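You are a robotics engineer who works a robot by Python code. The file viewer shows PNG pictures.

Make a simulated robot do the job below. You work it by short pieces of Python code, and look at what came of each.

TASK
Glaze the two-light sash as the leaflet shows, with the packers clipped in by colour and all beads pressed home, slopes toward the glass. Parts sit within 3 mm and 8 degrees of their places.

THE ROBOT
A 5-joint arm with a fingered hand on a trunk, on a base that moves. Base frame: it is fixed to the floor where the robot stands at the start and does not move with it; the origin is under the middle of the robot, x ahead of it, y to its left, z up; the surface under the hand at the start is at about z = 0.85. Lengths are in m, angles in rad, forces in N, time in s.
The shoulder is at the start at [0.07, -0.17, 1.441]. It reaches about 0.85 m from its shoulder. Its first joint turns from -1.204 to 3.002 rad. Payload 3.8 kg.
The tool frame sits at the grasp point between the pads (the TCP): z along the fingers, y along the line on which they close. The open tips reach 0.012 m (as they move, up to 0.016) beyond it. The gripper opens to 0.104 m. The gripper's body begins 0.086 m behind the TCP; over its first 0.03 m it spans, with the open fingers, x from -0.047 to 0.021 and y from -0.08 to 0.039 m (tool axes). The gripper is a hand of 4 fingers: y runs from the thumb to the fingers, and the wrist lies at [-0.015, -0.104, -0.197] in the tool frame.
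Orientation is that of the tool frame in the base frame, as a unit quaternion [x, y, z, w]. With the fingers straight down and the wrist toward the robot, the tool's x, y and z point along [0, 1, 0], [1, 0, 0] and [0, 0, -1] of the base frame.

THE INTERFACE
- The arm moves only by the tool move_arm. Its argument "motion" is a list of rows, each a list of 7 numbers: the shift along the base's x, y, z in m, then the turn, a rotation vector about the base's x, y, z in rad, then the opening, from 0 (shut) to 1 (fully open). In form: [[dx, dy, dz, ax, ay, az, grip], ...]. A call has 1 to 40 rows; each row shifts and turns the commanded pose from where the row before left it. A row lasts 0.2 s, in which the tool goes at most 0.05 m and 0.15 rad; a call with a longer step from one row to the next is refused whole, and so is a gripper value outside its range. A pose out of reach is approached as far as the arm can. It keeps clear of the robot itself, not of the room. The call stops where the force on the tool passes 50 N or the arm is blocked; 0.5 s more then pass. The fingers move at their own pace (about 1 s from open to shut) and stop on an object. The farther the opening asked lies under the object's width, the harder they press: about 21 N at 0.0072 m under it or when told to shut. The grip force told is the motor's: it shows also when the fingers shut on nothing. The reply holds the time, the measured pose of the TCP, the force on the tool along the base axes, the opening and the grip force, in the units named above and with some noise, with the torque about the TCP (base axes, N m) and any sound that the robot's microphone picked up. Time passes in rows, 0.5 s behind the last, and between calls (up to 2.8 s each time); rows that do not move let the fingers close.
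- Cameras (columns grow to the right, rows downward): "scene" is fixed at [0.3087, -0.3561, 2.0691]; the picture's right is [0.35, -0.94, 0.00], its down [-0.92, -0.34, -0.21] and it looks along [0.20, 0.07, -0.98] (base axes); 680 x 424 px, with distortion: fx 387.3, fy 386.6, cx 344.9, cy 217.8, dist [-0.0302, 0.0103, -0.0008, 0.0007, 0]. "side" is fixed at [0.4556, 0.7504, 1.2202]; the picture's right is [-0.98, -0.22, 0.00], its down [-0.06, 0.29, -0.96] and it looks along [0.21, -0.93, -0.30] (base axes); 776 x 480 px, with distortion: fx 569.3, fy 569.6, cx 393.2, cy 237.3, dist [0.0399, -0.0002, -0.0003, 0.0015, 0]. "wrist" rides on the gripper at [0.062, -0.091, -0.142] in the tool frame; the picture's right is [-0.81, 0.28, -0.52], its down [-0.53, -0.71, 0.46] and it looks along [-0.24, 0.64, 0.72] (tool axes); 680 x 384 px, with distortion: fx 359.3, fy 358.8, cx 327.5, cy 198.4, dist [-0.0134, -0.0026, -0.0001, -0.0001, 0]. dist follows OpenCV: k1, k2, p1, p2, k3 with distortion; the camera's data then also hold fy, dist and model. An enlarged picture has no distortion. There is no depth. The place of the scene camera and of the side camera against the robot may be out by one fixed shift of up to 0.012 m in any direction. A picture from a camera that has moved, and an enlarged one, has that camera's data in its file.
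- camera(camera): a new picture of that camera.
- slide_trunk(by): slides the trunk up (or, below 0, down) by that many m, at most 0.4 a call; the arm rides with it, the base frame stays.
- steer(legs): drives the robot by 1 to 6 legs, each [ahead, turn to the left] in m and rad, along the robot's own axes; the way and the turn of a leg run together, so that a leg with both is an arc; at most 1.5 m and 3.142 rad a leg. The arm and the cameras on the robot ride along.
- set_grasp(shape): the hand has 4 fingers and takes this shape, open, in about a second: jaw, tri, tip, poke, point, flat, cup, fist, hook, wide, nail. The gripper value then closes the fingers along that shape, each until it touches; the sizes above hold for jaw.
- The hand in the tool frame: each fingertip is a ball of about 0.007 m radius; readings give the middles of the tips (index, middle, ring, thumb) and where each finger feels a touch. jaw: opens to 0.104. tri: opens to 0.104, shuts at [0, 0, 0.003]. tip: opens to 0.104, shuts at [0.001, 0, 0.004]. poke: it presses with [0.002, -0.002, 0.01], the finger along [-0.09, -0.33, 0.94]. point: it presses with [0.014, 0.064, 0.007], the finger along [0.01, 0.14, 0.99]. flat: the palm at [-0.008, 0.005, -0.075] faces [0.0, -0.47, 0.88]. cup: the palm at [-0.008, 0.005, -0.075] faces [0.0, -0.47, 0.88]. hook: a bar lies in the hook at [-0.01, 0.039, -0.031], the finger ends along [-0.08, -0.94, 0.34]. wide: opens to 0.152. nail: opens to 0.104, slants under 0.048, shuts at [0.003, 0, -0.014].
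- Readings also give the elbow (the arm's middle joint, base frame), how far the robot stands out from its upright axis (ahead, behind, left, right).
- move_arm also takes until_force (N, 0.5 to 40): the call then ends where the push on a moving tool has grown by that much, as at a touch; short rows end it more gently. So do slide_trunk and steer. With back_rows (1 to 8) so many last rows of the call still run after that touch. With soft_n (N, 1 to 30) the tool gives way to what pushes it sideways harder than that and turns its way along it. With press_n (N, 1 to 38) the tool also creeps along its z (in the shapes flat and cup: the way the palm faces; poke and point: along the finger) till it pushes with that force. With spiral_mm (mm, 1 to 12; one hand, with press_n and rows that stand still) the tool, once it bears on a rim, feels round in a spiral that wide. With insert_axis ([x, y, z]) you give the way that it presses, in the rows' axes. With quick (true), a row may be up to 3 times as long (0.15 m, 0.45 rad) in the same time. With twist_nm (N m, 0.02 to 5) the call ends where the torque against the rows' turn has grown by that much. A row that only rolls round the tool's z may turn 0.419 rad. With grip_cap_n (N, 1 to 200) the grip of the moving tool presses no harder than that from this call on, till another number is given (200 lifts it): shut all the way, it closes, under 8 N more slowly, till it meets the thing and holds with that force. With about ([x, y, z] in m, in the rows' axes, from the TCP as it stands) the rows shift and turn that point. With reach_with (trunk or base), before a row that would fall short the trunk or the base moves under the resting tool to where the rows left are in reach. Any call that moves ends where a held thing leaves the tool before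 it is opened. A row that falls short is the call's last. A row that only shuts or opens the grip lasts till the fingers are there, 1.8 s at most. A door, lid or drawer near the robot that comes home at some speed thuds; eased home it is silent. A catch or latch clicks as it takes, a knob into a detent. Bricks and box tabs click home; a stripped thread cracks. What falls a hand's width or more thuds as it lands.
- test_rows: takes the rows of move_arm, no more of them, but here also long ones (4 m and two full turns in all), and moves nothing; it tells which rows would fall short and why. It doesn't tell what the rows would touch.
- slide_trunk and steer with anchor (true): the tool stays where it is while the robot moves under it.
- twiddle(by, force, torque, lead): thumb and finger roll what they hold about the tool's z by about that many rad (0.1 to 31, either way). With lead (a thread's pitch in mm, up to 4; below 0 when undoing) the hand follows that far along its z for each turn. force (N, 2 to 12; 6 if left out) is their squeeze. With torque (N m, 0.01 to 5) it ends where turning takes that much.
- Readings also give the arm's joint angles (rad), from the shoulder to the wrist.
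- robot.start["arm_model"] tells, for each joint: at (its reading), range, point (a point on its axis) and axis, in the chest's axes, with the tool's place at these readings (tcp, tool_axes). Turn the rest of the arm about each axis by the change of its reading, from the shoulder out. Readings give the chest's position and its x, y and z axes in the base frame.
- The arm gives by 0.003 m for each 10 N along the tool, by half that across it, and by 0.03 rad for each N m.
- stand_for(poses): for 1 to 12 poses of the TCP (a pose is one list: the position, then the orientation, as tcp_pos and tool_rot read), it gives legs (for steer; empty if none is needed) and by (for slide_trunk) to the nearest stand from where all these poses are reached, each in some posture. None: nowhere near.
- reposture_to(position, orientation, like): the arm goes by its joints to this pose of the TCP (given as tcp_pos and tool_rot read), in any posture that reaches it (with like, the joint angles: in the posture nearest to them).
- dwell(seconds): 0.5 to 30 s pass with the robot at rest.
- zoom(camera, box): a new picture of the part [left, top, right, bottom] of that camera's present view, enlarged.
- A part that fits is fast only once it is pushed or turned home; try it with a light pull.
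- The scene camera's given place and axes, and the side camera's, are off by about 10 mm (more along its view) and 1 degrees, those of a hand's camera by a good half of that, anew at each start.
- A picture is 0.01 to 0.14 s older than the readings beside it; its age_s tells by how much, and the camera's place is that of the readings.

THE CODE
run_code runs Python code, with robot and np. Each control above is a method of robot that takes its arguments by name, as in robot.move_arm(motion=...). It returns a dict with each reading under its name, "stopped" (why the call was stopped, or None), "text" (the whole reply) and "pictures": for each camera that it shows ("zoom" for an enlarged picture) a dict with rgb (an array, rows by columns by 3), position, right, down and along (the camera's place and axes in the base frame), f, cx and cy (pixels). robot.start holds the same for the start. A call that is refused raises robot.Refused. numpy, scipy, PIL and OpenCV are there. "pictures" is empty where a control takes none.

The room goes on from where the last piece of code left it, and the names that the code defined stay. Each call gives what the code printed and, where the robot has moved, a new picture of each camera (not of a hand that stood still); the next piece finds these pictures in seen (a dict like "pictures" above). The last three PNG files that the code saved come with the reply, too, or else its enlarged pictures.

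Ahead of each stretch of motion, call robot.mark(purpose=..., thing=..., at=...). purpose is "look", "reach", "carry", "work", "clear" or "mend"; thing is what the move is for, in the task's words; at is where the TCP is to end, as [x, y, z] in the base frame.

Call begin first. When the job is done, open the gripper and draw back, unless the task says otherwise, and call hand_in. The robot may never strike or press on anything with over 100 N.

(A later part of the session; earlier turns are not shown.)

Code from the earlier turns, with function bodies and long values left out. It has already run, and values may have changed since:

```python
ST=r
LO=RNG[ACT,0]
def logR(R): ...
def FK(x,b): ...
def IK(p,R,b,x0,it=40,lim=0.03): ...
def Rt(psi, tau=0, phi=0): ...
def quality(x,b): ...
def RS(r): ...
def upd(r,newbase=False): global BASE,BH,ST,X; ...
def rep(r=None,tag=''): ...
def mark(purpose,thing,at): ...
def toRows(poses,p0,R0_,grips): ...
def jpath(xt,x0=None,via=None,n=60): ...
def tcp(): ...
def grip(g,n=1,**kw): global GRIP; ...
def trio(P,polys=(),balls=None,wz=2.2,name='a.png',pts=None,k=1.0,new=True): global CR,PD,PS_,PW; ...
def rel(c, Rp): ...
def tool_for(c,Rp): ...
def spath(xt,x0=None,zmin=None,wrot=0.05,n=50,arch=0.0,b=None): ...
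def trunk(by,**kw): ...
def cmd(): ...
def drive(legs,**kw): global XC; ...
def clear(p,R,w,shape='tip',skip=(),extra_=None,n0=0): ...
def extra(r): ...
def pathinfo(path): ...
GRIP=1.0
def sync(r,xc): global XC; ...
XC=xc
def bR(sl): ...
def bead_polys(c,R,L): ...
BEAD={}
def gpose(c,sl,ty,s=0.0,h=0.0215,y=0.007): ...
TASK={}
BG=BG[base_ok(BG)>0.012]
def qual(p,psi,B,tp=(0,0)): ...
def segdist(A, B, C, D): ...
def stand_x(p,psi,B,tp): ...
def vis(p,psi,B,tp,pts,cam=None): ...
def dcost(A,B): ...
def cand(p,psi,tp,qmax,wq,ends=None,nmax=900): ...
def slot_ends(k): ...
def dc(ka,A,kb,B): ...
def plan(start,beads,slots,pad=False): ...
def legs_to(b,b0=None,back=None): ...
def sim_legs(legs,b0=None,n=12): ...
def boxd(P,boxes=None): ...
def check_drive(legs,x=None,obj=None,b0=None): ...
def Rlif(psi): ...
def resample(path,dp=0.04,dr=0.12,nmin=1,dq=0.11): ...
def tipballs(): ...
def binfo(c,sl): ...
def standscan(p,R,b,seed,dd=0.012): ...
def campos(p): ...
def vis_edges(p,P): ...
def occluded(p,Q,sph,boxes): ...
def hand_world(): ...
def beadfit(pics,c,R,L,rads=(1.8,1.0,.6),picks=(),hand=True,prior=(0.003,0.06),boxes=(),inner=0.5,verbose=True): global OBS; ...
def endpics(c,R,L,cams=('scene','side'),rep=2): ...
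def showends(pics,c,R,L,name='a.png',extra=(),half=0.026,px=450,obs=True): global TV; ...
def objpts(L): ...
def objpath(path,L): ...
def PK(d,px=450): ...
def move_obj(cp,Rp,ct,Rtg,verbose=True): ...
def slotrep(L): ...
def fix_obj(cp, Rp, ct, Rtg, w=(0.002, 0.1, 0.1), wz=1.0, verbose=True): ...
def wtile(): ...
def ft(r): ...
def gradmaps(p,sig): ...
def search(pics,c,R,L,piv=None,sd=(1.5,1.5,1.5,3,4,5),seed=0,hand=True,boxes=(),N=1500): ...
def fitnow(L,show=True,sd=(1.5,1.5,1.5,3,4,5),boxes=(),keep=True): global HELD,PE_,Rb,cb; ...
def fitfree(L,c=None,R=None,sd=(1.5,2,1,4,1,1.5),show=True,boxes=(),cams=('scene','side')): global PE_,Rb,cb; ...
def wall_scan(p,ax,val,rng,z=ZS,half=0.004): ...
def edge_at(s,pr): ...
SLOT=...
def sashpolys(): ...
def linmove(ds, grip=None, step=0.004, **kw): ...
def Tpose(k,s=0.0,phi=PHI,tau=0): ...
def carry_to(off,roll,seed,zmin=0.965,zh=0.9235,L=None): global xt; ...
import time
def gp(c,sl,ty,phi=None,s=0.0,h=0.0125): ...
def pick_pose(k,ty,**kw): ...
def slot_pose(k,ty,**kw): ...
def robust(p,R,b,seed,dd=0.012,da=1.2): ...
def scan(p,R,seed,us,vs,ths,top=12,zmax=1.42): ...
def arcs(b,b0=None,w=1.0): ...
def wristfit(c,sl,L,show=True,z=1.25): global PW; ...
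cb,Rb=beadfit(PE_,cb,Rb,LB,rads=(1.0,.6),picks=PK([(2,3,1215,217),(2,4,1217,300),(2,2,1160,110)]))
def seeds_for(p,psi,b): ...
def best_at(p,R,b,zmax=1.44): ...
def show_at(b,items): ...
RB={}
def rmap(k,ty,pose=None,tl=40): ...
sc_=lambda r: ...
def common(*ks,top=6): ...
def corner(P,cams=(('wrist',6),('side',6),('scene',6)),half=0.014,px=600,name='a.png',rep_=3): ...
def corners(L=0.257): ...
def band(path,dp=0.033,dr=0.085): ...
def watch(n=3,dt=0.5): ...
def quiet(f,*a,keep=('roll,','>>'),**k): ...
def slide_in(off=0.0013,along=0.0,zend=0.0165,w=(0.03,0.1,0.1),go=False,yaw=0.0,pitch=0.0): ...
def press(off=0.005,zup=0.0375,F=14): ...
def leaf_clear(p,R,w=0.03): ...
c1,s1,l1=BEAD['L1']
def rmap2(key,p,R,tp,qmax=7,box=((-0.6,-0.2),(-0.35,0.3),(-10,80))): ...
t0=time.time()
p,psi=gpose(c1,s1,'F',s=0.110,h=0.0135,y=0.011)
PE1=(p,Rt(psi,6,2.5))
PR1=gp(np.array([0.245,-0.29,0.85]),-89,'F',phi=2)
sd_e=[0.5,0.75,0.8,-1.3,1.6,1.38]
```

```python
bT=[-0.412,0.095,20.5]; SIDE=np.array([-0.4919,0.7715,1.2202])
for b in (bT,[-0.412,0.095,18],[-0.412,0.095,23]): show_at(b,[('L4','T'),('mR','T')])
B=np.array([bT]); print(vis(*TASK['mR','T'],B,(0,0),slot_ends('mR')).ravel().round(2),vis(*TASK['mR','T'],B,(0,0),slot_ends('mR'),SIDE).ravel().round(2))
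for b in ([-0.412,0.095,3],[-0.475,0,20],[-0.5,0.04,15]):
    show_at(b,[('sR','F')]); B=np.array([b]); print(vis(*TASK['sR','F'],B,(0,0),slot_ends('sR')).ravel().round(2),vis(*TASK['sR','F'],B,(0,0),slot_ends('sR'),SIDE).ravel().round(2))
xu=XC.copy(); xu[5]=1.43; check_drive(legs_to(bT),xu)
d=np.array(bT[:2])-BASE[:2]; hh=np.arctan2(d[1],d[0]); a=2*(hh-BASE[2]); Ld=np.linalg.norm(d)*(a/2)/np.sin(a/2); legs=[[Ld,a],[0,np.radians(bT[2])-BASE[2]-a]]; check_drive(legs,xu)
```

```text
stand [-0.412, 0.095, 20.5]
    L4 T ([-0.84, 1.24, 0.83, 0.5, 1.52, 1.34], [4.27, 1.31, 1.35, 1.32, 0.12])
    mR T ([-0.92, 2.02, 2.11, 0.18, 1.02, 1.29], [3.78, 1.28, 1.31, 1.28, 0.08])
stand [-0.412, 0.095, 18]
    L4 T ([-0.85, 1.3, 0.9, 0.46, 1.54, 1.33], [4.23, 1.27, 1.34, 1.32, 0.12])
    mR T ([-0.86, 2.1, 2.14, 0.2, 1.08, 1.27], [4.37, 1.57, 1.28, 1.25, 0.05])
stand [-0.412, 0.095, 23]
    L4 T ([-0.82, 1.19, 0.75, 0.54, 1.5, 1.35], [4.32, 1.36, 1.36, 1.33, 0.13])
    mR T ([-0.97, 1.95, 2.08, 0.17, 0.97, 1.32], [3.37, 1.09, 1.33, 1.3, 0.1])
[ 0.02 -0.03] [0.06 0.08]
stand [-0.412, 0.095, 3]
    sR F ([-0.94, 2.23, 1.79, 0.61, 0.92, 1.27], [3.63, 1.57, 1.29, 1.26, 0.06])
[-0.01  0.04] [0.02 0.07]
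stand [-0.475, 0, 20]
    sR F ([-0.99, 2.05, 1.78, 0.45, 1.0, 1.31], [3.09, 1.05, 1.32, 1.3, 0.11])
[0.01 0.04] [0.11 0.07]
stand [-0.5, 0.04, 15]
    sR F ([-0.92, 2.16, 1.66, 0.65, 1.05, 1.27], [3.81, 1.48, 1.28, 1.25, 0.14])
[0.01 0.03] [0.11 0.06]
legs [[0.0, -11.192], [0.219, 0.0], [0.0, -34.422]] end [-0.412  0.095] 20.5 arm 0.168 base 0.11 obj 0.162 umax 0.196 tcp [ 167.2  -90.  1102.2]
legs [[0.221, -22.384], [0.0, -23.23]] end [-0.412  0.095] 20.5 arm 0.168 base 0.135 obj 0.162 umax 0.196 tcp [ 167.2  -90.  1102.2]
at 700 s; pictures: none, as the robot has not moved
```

```python
c=common(('L4','T'),('mR','T'),top=0)
for b in c[:30]:
    B=np.array([b],float); print([float(a) for a in b],vis(*TASK['mR','T'],B,(0,0),slot_ends('mR')).ravel().round(3),RB['mR','T'][b][0].round(2),RB['L4','T'][b][0].round(2))
```

```text
(('L4', 'T'), ('mR', 'T')) 105
[-0.5, 0.025, 35.0] [0.024 0.009] [-0.91  1.91  1.91  0.25  1.14  1.31] [-0.78  1.11  0.69  0.46  1.57  1.37]
[-0.375, 0.1, 20.0] [ 0.036 -0.031] [-0.99  1.96  2.18  0.09  0.93  1.31] [-0.82  1.17  0.79  0.54  1.43  1.36]
[-0.425, 0.075, 25.0] [ 0.029 -0.017] [-0.94  1.96  2.09  0.16  1.03  1.31] [-0.81  1.16  0.78  0.49  1.49  1.36]
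[-0.475, 0.05, 30.0] [0.025 0.001] [-0.91  1.96  1.97  0.24  1.11  1.3 ] [-0.8   1.16  0.75  0.47  1.56  1.36]
[-0.525, 0.025, 40.0] [0.022 0.001] [-0.95  1.8   1.78  0.32  1.1   1.33] [-0.77  1.09  0.52  0.56  1.61  1.36]
[-0.5, 0.05, 35.0] [ 0.013 -0.011] [-0.95  1.85  1.85  0.3   1.07  1.33] [-0.79  1.14  0.59  0.56  1.6   1.35]
[-0.575, -0.05, 45.0] [0.035 0.045] [-0.86  1.91  1.72  0.35  1.29  1.29] [-0.76  1.07  0.67  0.36  1.66  1.38]
[-0.475, 0.075, 30.0] [ 0.015 -0.012] [-0.95  1.9   1.91  0.28  1.04  1.32] [-0.82  1.19  0.65  0.57  1.59  1.33]
[-0.4, 0.1, 20.0] [ 0.032 -0.029] [-0.95  2.    2.13  0.16  0.99  1.3 ] [-0.83  1.23  0.82  0.52  1.5   1.34]
[-0.55, -0.025, 40.0] [0.023 0.036] [-0.85  1.96  1.81  0.32  1.28  1.28] [-0.78  1.11  0.74  0.35  1.64  1.38]
[-0.55, 0.0, 40.0] [0.032 0.026] [-0.89  1.9   1.76  0.35  1.2   1.3 ] [-0.79  1.13  0.65  0.45  1.66  1.36]
[-0.4, 0.125, 20.0] [ 0.025 -0.045] [-1.    1.94  2.05  0.22  0.91  1.32] [-0.84  1.26  0.71  0.63  1.53  1.31]
[-0.575, -0.025, 45.0] [0.04  0.038] [-0.9   1.85  1.67  0.38  1.23  1.31] [-0.78  1.09  0.57  0.46  1.69  1.36]
[-0.45, 0.075, 25.0] [ 0.023 -0.007] [-0.9   2.    2.03  0.23  1.08  1.29] [-0.83  1.22  0.8   0.48  1.56  1.34]
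[-0.525, 0.025, 35.0] [0.023 0.013] [-0.88  1.95  1.84  0.33  1.18  1.29] [-0.81  1.18  0.71  0.45  1.64  1.35]
[-0.375, 0.075, 20.0] [ 0.022 -0.03 ] [-0.92  2.03  2.26  0.04  1.02  1.29] [-0.81  1.13  0.88  0.44  1.4   1.38]
[-0.45, 0.1, 25.0] [ 0.037 -0.011] [-0.96  1.94  1.96  0.28  1.01  1.31] [-0.84  1.26  0.69  0.59  1.59  1.31]
[-0.525, 0.0, 35.0] [0.012 0.026] [-0.84  2.01  1.89  0.3   1.26  1.27] [-0.8   1.15  0.81  0.35  1.62  1.37]
[-0.5, 0.05, 30.0] [0.02  0.006] [-0.88  2.    1.91  0.31  1.16  1.29] [-0.83  1.23  0.76  0.46  1.63  1.33]
[-0.375, 0.125, 15.0] [ 0.023 -0.044] [-0.95  2.04  2.16  0.17  0.95  1.3 ] [-0.85  1.31  0.84  0.56  1.51  1.32]
[-0.35, 0.1, 15.0] [ 0.019 -0.045] [-0.93  2.06  2.29  0.05  0.97  1.28] [-0.84  1.21  0.92  0.47  1.41  1.36]
[-0.525, 0.05, 35.0] [ 0.006 -0.007] [-0.92  1.89  1.78  0.37  1.11  1.31] [-0.83  1.2   0.6   0.56  1.67  1.32]
[-0.55, 0.025, 40.0] [0.018 0.01 ] [-0.93  1.84  1.71  0.39  1.14  1.32] [-0.81  1.16  0.54  0.56  1.69  1.33]
[-0.425, 0.1, 20.0] [ 0.028 -0.019] [-0.9   2.05  2.07  0.23  1.05  1.29] [-0.85  1.29  0.83  0.51  1.56  1.32]
[-0.4, 0.075, 20.0] [ 0.017 -0.012] [-0.88  2.07  2.21  0.12  1.08  1.27] [-0.82  1.2   0.91  0.42  1.47  1.36]
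[-0.6, -0.05, 45.0] [0.026 0.048] [-0.84  1.94  1.63  0.44  1.33  1.27] [-0.82  1.15  0.69  0.37  1.75  1.35]
[-0.45, 0.05, 25.0] [0.033 0.008] [-0.84  2.07  2.09  0.19  1.17  1.27] [-0.82  1.2   0.89  0.38  1.53  1.36]
[-0.425, 0.125, 20.0] [ 0.021 -0.026] [-0.96  1.99  2.    0.28  0.97  1.31] [-0.86  1.33  0.72  0.62  1.6   1.29]
[-0.5, 0.025, 30.0] [0.036 0.029] [-0.82  2.06  1.96  0.28  1.24  1.26] [-0.82  1.21  0.86  0.36  1.61  1.35]
[-0.5, 0.075, 30.0] [ 0.032 -0.004] [-0.92  1.94  1.85  0.36  1.09  1.31] [-0.84  1.26  0.65  0.57  1.66  1.31]
at 700 s; pictures: none, as the robot has not moved
```

```python
bT=[-0.515,0.003,36]; show_at(bT,[('L4','T'),('mR','T')])
xu=XC.copy(); xu[5]=1.44; legs=legs_to(bT); check_drive(legs,xu)
mark('clear','long bead',tcp()+[0,0,0.178]); trunk(1.44-X[5]); rep()
cB,slB,LB=BEAD['L4']; p,R=gp(cB,slB,'T'); p=p-bR(slB)@[0,0.0015,0]; mark('reach','long bead',p)
drive(legs)
xt,e=IK(p,R,BASE,np.array([-0.8,1.15,0.78,0.38,1.6,1.37])); print(xt.round(3),e,quality(xt,BASE),clear(p,R,0.037,'jaw',skip=('table',)))
path=spath(xt,XC,zmin=0.97); print(pathinfo(path)); print(np.array([np.r_[FK(x,BASE)[0],np.degrees(np.arccos(-FK(x,BASE)[1][2,2])),clear(*FK(x,BASE)[:2],.037,'jaw')[0][1][0]] for x in path[::4]]).round(3)); band(path,0.033,0.11)
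```

```text
stand [-0.515, 0.003, 36]
    L4 T ([-0.78, 1.11, 0.75, 0.39, 1.58, 1.38], [3.97, 1.32, 1.39, 1.36, 0.16])
    mR T ([-0.87, 1.96, 1.9, 0.26, 1.21, 1.29], [3.41, 1.18, 1.3, 1.28, 0.15])
legs [[0.0, 9.178], [0.09, 0.0], [0.0, -39.293]] end [-0.515  0.003] 36.0 arm 0.262 base 0.176 obj 0.172 umax 0.093 tcp [  92.6  -20.5 1112.2]
 t 702.2 tcp [  -0.1  200.2 1110.8] fk [  -0.3  200.3 1110.8] F [ 0.5 -0.8 -0.1] w 0.0 g 20.8 zc 1.4383  
base [-0.5158  0.001 ] 36.87
 t 706.0 tcp [  90.9  -12.6 1111.4] fk [  90.9  -12.6 1111.9] F [-0.3  0.2  0.4] w 0.0 g 21.1 zc 1.4397  
[-0.773  1.093  0.726  0.398  1.578  1.379] 8.355790756358458e-11 (np.float64(3.8391961121627167), np.float64(1.2846580367729727)) [('lifter', (36.2, 33)), ('right', (198.8, 50)), ('near', (204.3, 50))]
{'zmin': 0.922, 'zmax': 1.111, 'end': [24.7, -509.4, 922.2], 'clear': 0.148, 'tilt': 10.2, 'jump': 0.051}
[[  0.092  -0.013   1.111   1.507 172.2  ]
 [  0.085  -0.052   1.074   1.419 134.7  ]
 [  0.084  -0.091   1.046   1.553 106.5  ]
 [  0.083  -0.13    1.022   1.767  82.7  ]
 [  0.082  -0.17    1.002   2.206  61.7  ]
 [  0.08   -0.211   0.985   3.345  47.9  ]
 [  0.076  -0.253   0.974   5.236  43.1  ]
 [  0.072  -0.297   0.969   7.453  53.3  ]
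 [  0.069  -0.342   0.972   9.368  90.2  ]
 [  0.066  -0.386   0.979  10.188 110.   ]
 [  0.063  -0.429   0.984   9.055 116.   ]
 [  0.054  -0.473   0.977   5.489  99.9  ]
 [  0.033  -0.506   0.939   1.889  59.4  ]]
19 ............ . ............
at 706 s; pictures: scene, wrist, side
```

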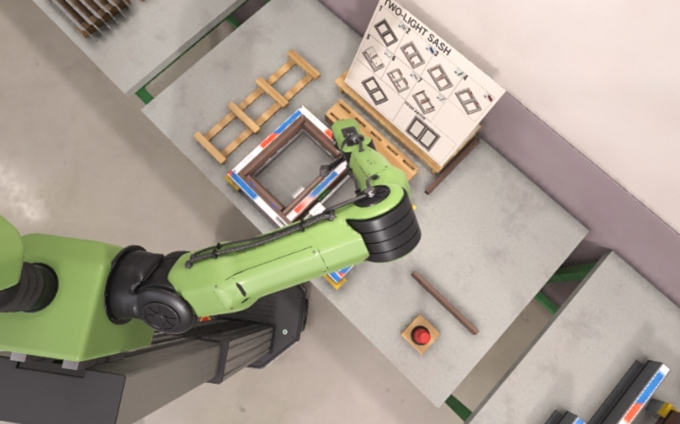

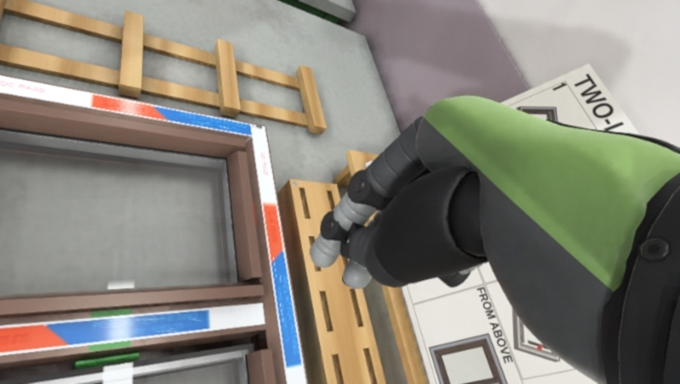

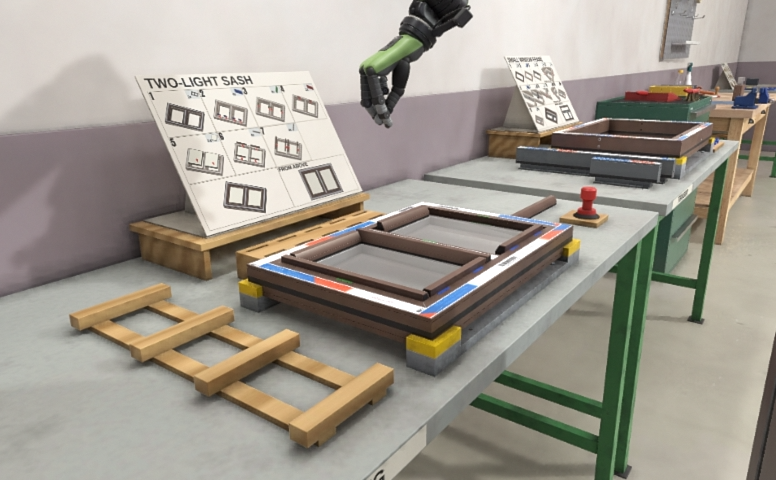

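```python
def tune_rows(rows,span=14):
    out=[]; rep_=[]; tot=0
    for r in rows:
        ok={}
        def t(k):
            if k not in ok:
                rr=list(r); rr[2]+=k*0.0005; ok[k]=robot.test_rows(motion=out+[rr])['text'].startswith('every')
            return ok[k]
        k0=next((k for k in(0,2,-2,4,-4,6,-6,1,-1,3,-3,8,-8,5,-5,10,-10) if t(k)),None)
        if k0 is None: print('row',len(out),robot.test_rows(motion=out+[list(r)])['text'][:300],rep_); raise Exception('row not in reach')
        def edge(s):
            lo,hi=k0,k0+s*span
            if t(hi): return hi,True
            while abs(hi-lo)>1:
                m=(lo+hi)//2
                if t(m): lo=m
                else: hi=m
            return lo,False
        (a,fa),(b,fb)=edge(-1),edge(1); k=(a+b)/2
        if b-a>=16: k=float(np.clip(-tot*2,a+8,b-8))   # wide band: drift back toward the planned height
        rr=list(r); rr[2]+=k*0.0005; out.append(rr); tot+=k*.5; rep_.append(f'{tot:.1f}/{(b-a)*.25:.1f}')
    print('   offset/half-band mm:',' '.join(rep_)); return out
def mkrows(path,grip=None,dp=0.033,dr=0.11,nmin=1):
    xs=resample(path,dp,dr,nmin); g1=GRIP if grip is None else grip
    return toRows([FK(x,BASE)[:2] for x in xs],*FK(path[0],BASE)[:2],[g1]*len(xs))
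def run2(path,rows,**kw):
    global GRIP
    r=robot.move_arm(motion=rows,**kw); GRIP=rows[-1][6]; upd(r); extra(r); sync(r,path[-1])
    if 'out of reach' in r['text']: rep(); raise Exception('fell short')
    return r
t0=time.time(); rows=tune_rows(mkrows(path,0.36)); print(time.time()-t0)
```

```text
offset/half-band mm: -0.2/3.8 -0.2/3.5 1.0/3.2 0.0/3.0 0.0/3.0 0.5/3.0 0.0/3.0 0.5/3.0 1.0/3.0 0.5/3.5 0.5/3.5 -0.2/3.8 -0.8/4.0 -1.2/4.5 -2.8/4.8 -4.8/4.5 -6.2/4.8 -4.2/5.5 -2.2/5.8
73.00336170196533
at 706 s; pictures: scene, wrist, side
```

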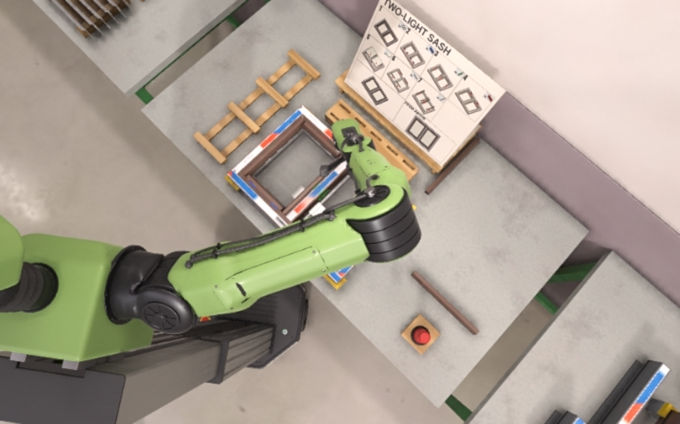

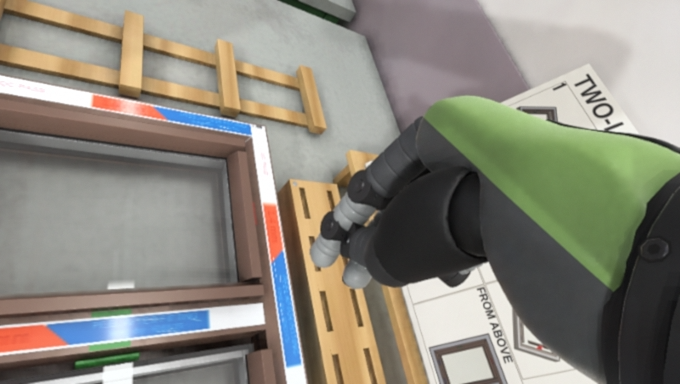

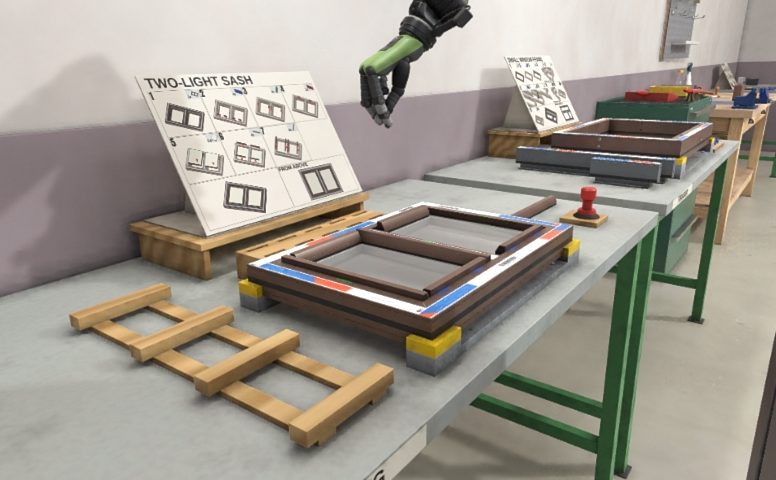

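```python
r=run2(path,rows); rep(); trunk(0.8875-tcp()[2]); rep(); binfo(cB,slB)
xw=wristfit(cB,slB,LB,z=1.0)
trio(tcp()-[0,0,0.012],bead_polys(cB,bR(slB),LB),k=1.5,name='b.png'); print(np.degrees(logR(R.T@RS(ST))).round(2))
```

```text
>> out of reach, approached as far as the arm can: row 17 (row 17: the arm can't take that pose from this posture; short by 0.023 m and 0.07 rad)
 t 710.0 tcp [  50.4 -477.5  968.4] fk [  49.7 -477.8  968.9] F [0.1 1.  0.8] w 0.0133 g 0.0 zc 1.4395  
Traceback (most recent call last):
  File "code370", line 1, in <module>
    r=run2(path,rows); rep(); trunk(0.8875-tcp()[2]); rep(); binfo(cB,slB)
  File "code369", line 29, in run2
    if 'out of reach' in r['text']: rep(); raise Exception('fell short')
                                           ^^^^^^^^^^^^^^^^^^^^^^^^^^^^^
Exception: fell short
at 710 s; pictures: scene, wrist, side
```

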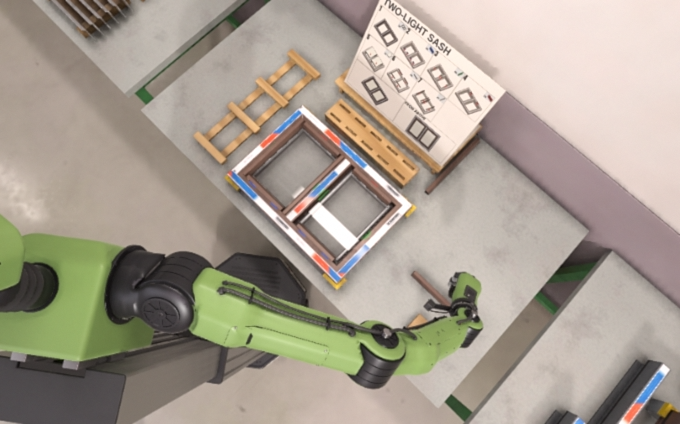

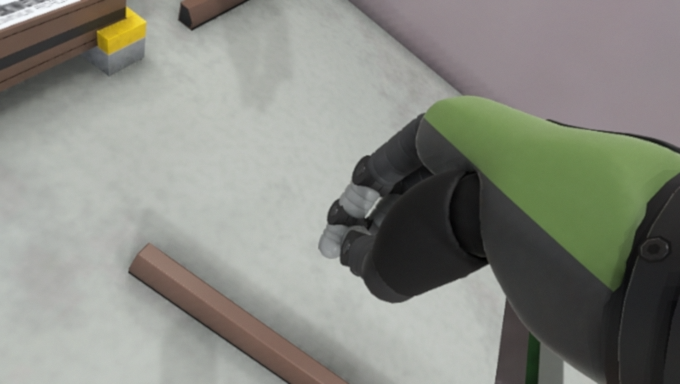

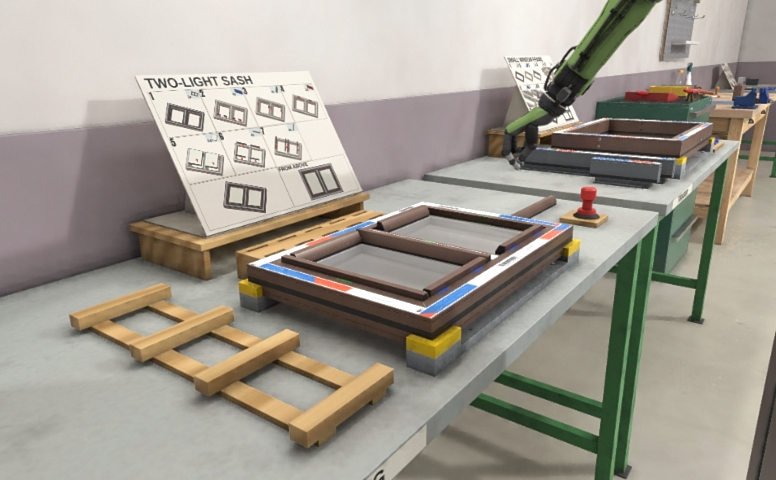

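```python
print(X.round(3)); xs=resample(path,0.033,0.11,1); print(np.round(xs[12:],3)); print(FK(xs[15],BASE)[0].round(4),np.degrees(logR(FK(xs[15],BASE)[1].T@RS(ST))).round(2),LO)
xt,e=IK(p,R,BASE,xt); p2=jpath(xt,XC); print(pathinfo(p2),min(clear(*FK(x,BASE)[:2],.037,'jaw')[0][1][0] for x in p2[::5])); band(p2,0.033,0.11)
```

```text
[-0.915  1.26   0.799  0.534  1.707  1.44 ]
[[-1.01   1.428  1.055  0.489  1.743  1.439]
 [-1.009  1.404  0.964  0.545  1.765  1.439]
 [-0.989  1.364  0.88   0.573  1.766  1.439]
 [-0.944  1.3    0.81   0.56   1.737  1.439]
 [-0.877  1.215  0.761  0.506  1.679  1.439]
 [-0.802  1.127  0.734  0.43   1.607  1.439]
 [-0.773  1.093  0.726  0.398  1.578  1.439]]
[ 0.0555 -0.4702  0.9779] [-1.3  -0.69  1.45] [-1.1519 -0.4014  0.0349 -2.0071 -3.002 ]
{'zmin': 0.922, 'zmax': 0.969, 'end': [24.7, -509.4, 922.3], 'clear': 0.132, 'tilt': 4.5, 'jump': 0.003} 49.5
4 ############ # #######.....
at 712 s; pictures: scene, wrist, side
```

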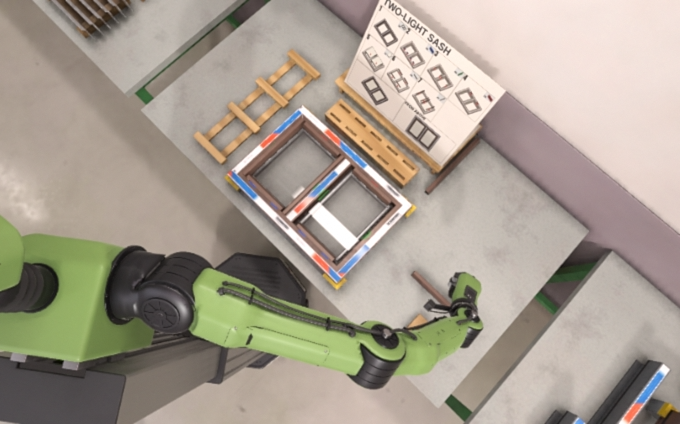

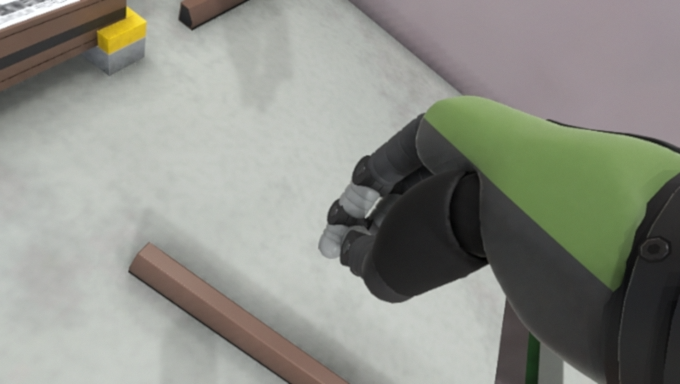

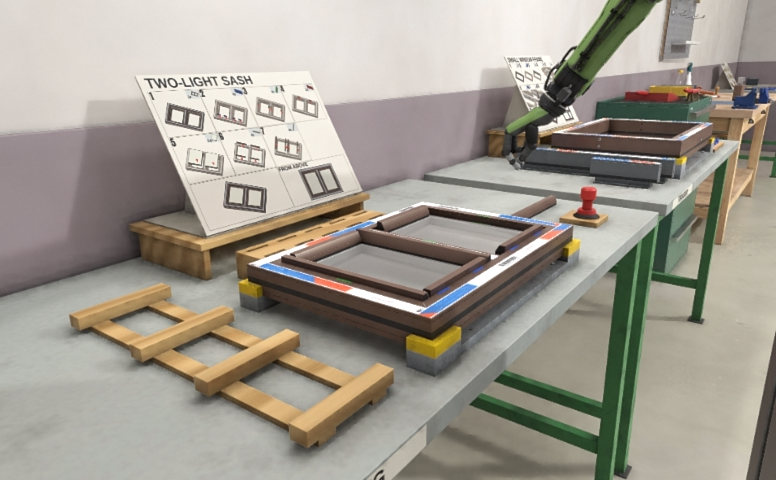

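```python
print(ST['text']); trio(tcp(),[],k=1.5)
```

```text
time_s: 710.0
tcp_pos: [0.4502, -0.6112, 0.9684]
tool_rot: [0.794, 0.606, 0.02, -0.034]
contact_force: [0.5, 0.9, 0.8]
torque: [-0.04, 0.03, 0.02]
gripper_width: 0.0133
finger_force: 0.0
shape: tri
fingertips: [[0.0082, 0.0023, -0.0008], [-0.0095, -0.0001, -0.0068], [-0.0255, -0.0077, -0.0551], [0.0008, 0.0113, -0.0072]]
joint angles: [-0.915, 1.26, 0.0, 0.799, 0.0, 0.534, 1.707]
elbow: [0.2411, -0.4249, 1.3527]
out of reach, approached as far as the arm can: row 17 (row 17: the arm can't take that pose from this posture; short by 0.023 m and 0.07 rad)
joints allow a turn about the tool's z of: [0.0, 0.0]
trunk travel left (down, up): [-0.892, 0.048]
robot x, y, heading: [0.1283, 0.0525, 0.231]
stands out: [0.272, 0.272, 0.309, 0.785]
chest position: [0.1241, 0.054, 1.44]
chest axes: [[0.9736, 0.2285, -0.0002], [-0.2285, 0.9736, 0.0003], [0.0002, -0.0002, 1.0]]
stops so far: 1, the hardest at 61 N
at 714 s; pictures: a.png
```

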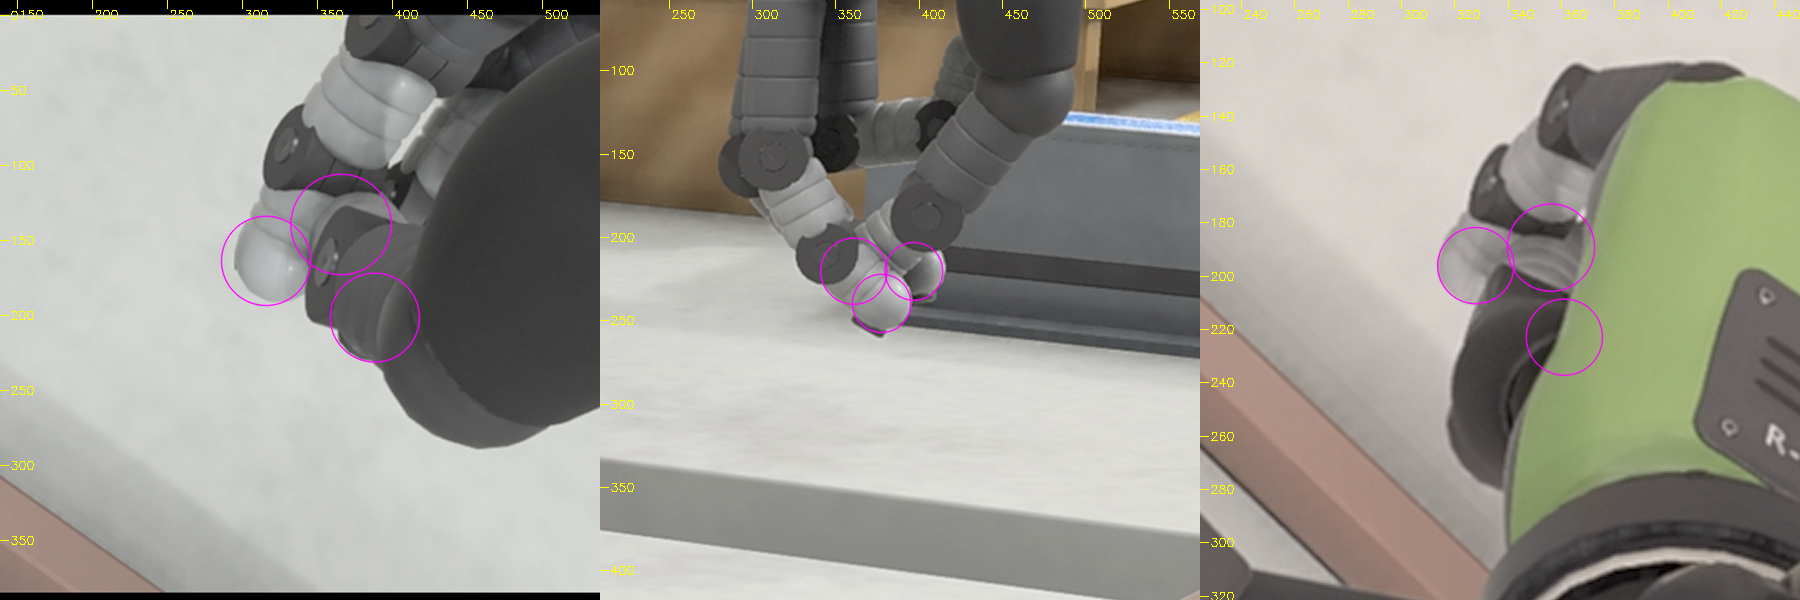

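```python
mark('mend','fingers',tcp()); r=grip(0.8); rep(); ft(r)
```

```text
t 715.6 tcp [  50.3 -477.5  968.5] fk [  50.4 -476.8  968.4] F [0.5 0.6 0.3] w 0.0808 g 0.0 zc 1.4387  
715.6 [[9.3, 49.1, 4.1], [-9.3, 49.3, 3.5], [0.5, -49.1, 3.0]] 0.0808 0.0
at 716 s; pictures: scene, wrist, side
```

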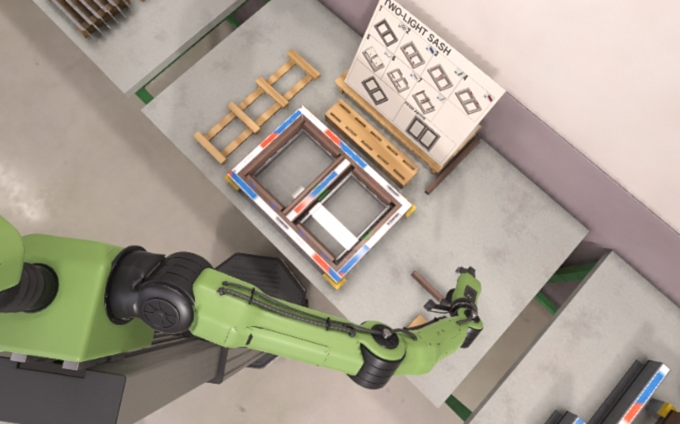

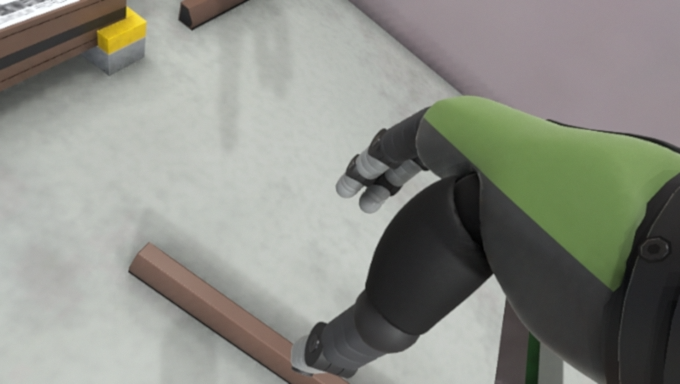

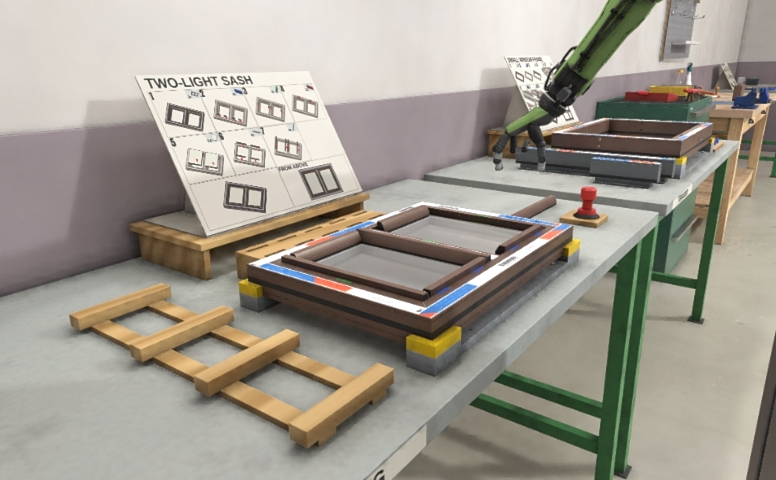

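```python
mark('reach','long bead',p); p2=jpath(xt,XC); rows=mkrows(p2,0.36,dp=0.022); print(robot.test_rows(motion=rows)['text'][:60]); rows[0][2]-=0.0005
r=run2(p2,rows); rep(); trunk(0.8875-tcp()[2]); rep(); binfo(cB,slB)
xw=wristfit(cB,slB,LB,z=1.0)
trio(tcp()-[0,0,0.012],bead_polys(cB,bR(slB),LB),k=1.5,name='b.png'); print(np.degrees(logR(R.T@RS(ST))).round(2))
```

```text
every row is in reach
fingertips at the last pose, as now be
 t 717.1 tcp [  22.7 -508.2  919.9] fk [  24.1 -508.   920.4] F [ 0.3 -0.3  0.6] w 0.0331 g 0.0 zc 1.4381  
 t 718.1 tcp [  24.1 -508.8  886.8] fk [  24.4 -508.2  888.1] F [ 0.2  1.1 -0.3] w 0.0367 g 0.1 zc 1.4048  
tips in bead frame [[8.8, -17.9, 34.2], [-7.9, -17.5, 34.6], [0.8, 34.7, 33.2]] tcp [ 1.   8.  37.5]
wrist fit along,across [-0.3 -0.8] yaw -0.07
[0.21 0.15 0.02]
at 718 s; pictures: scene, wrist, side, a.png, b.png
```

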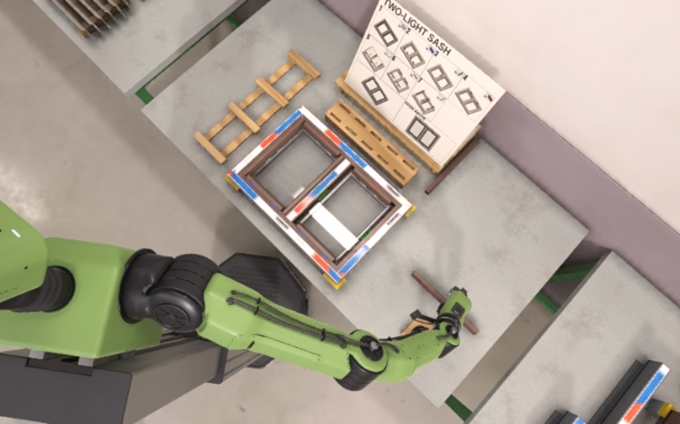

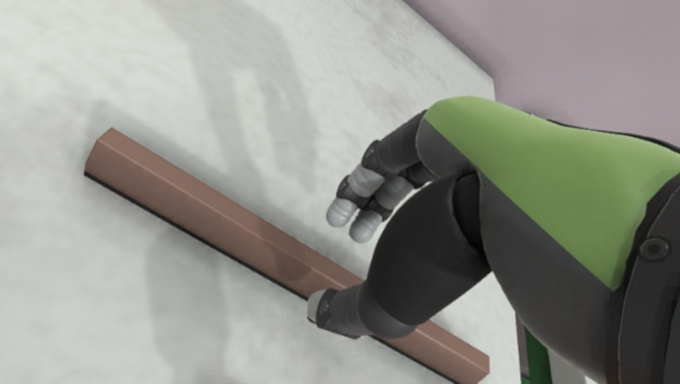

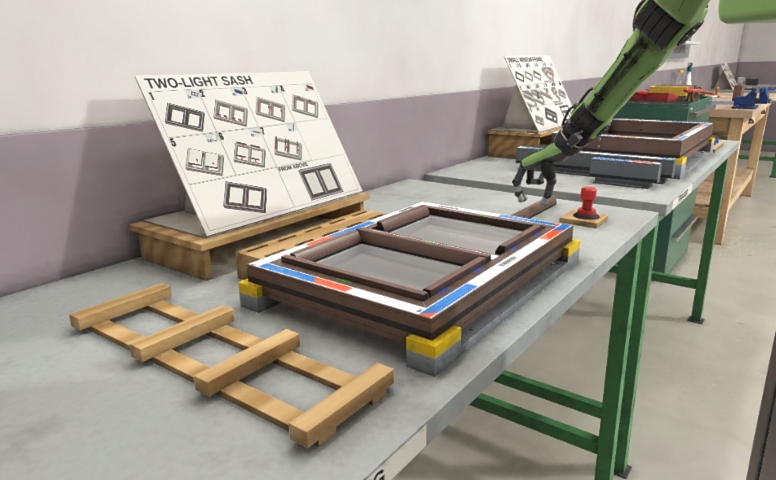

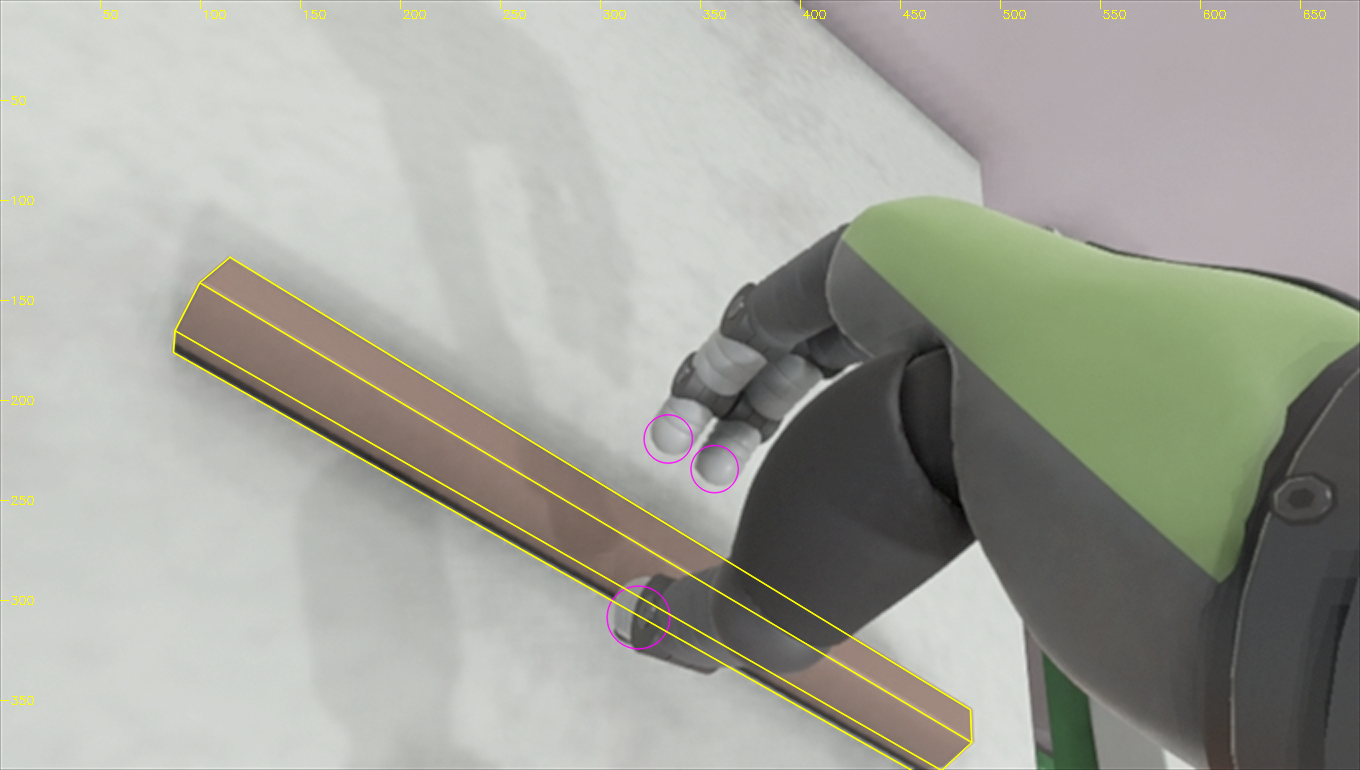

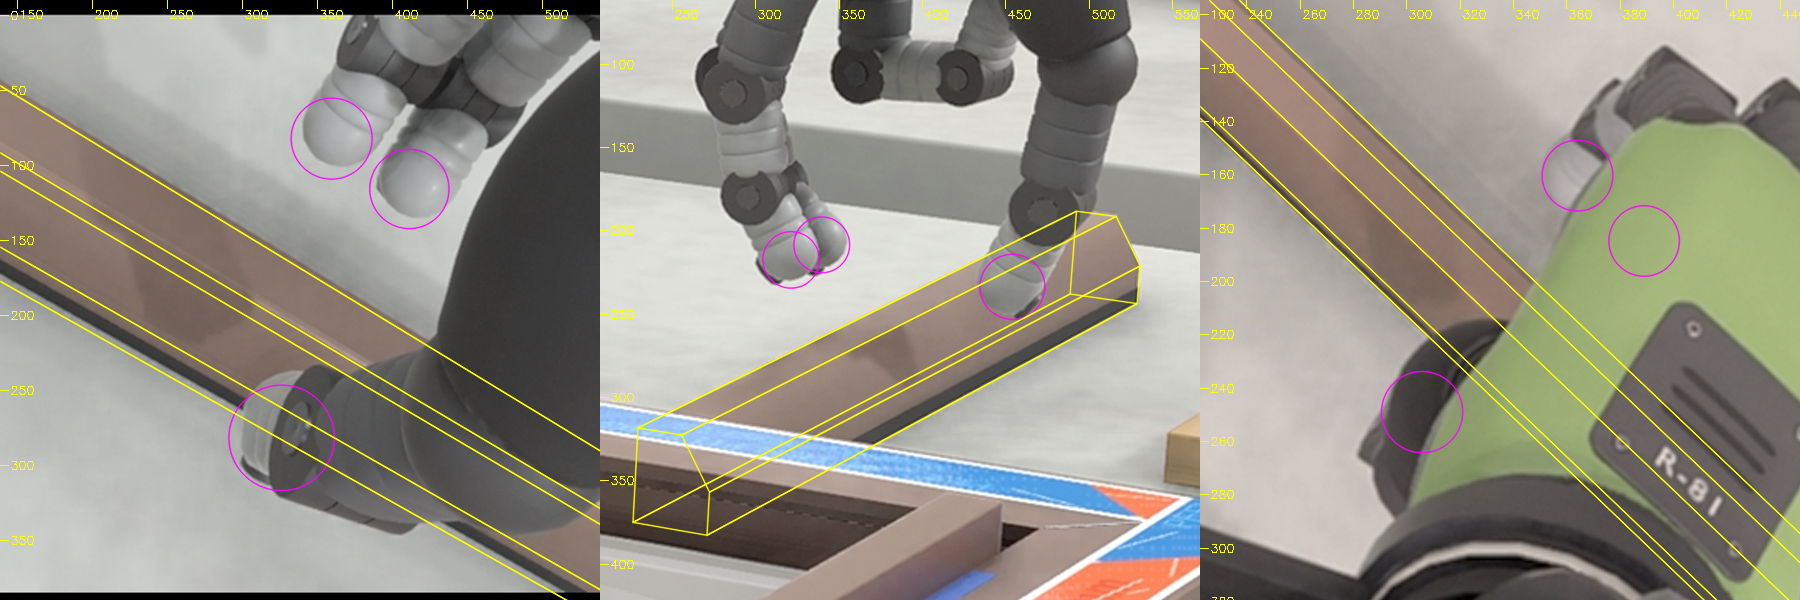

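```python
r=trunk(0.8600-tcp()[2],until_force=3); rep(); binfo(cB,slB); ft(r)
assert tcp()[2]<0.8645
r=grip(0,n=5,grip_cap_n=8); rep(); ft(r); binfo(cB,slB)
HELD=rel(cB,bR(slB)); cS,slS=SLOT['mR']
pT,RT=tool_for(cS+bR(slS)@[0,-0.002,0.014],bR(slS)); mark('carry','long bead',pT)
trunk(0.092); rep(); ft(ST)
quiet(fitnow,LB,sd=(1.5,1.5,1.5,4,2,2)); print(np.degrees(logR(bR(slB).T@Rb)).round(2))
```

```text
t 720.5 tcp [  24.4 -507.1  863.3] fk [  24.7 -506.9  863.7] F [ 0.2 -0.   0.1] w 0.0376 g 0.0 zc 1.3807 the force on the tool changed by as much as was asked; the commanded pose is now the measured one 
tips in bead frame [[10.5, -18.3, 10.7], [-6.2, -17.8, 11.1], [2.5, 34.3, 9.7]] tcp [ 2.4  7.6 13.5]
720.5 [[8.2, 25.9, 3.7], [-8.5, 25.5, 3.2], [0.2, -26.7, 2.5]] 0.0376 0.0
 t 722.9 tcp [  24.6 -507.3  862.8] fk [  23.8 -508.3  863.2] F [0.4 0.5 0.1] w 0.0139 g 7.8 zc 1.3807  {'touch': [[0.0089, 0.0078, 0.0044], [-0.0092, 0.0084, 0.0029], None, [-0.0002, -0.0101, 0.0036]]}
722.9 [[8.9, 13.5, 3.9], [-9.2, 12.9, 4.3], [0.3, -14.7, 3.4]] 0.0139 7.8
tips in bead frame [[11.1, -6.1, 9.5], [-7.0, -5.5, 9.0], [2.5, 22.1, 8.8]] tcp [ 1.7  8.  13. ]
 t 724.6 tcp [  25.4 -508.4  954.9] fk [  24.5 -508.4  955. ] F [-0.2  0.9 -0.8] w 0.0139 g 8.2 zc 1.4717  {'touch': [[0.0089, 0.0076, 0.004], [-0.009, 0.0075, 0.0019], None, [0.0, -0.01, 0.0025]]}
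724.6 [[8.9, 13.5, 3.9], [-9.2, 12.9, 4.3], [0.3, -14.7, 3.4]] 0.0139 8.2
roll,pitch,yaw [  0.49   0.06 -90.19] back foot ends (along,off wall,up) [[-31.1, 623.9, 38.4], [-31.9, 366.7, 36.8]] centre [-31.5 495.3  37.6]
[0.27 0.35 0.02]
at 725 s; pictures: scene, wrist, side, a.png
```

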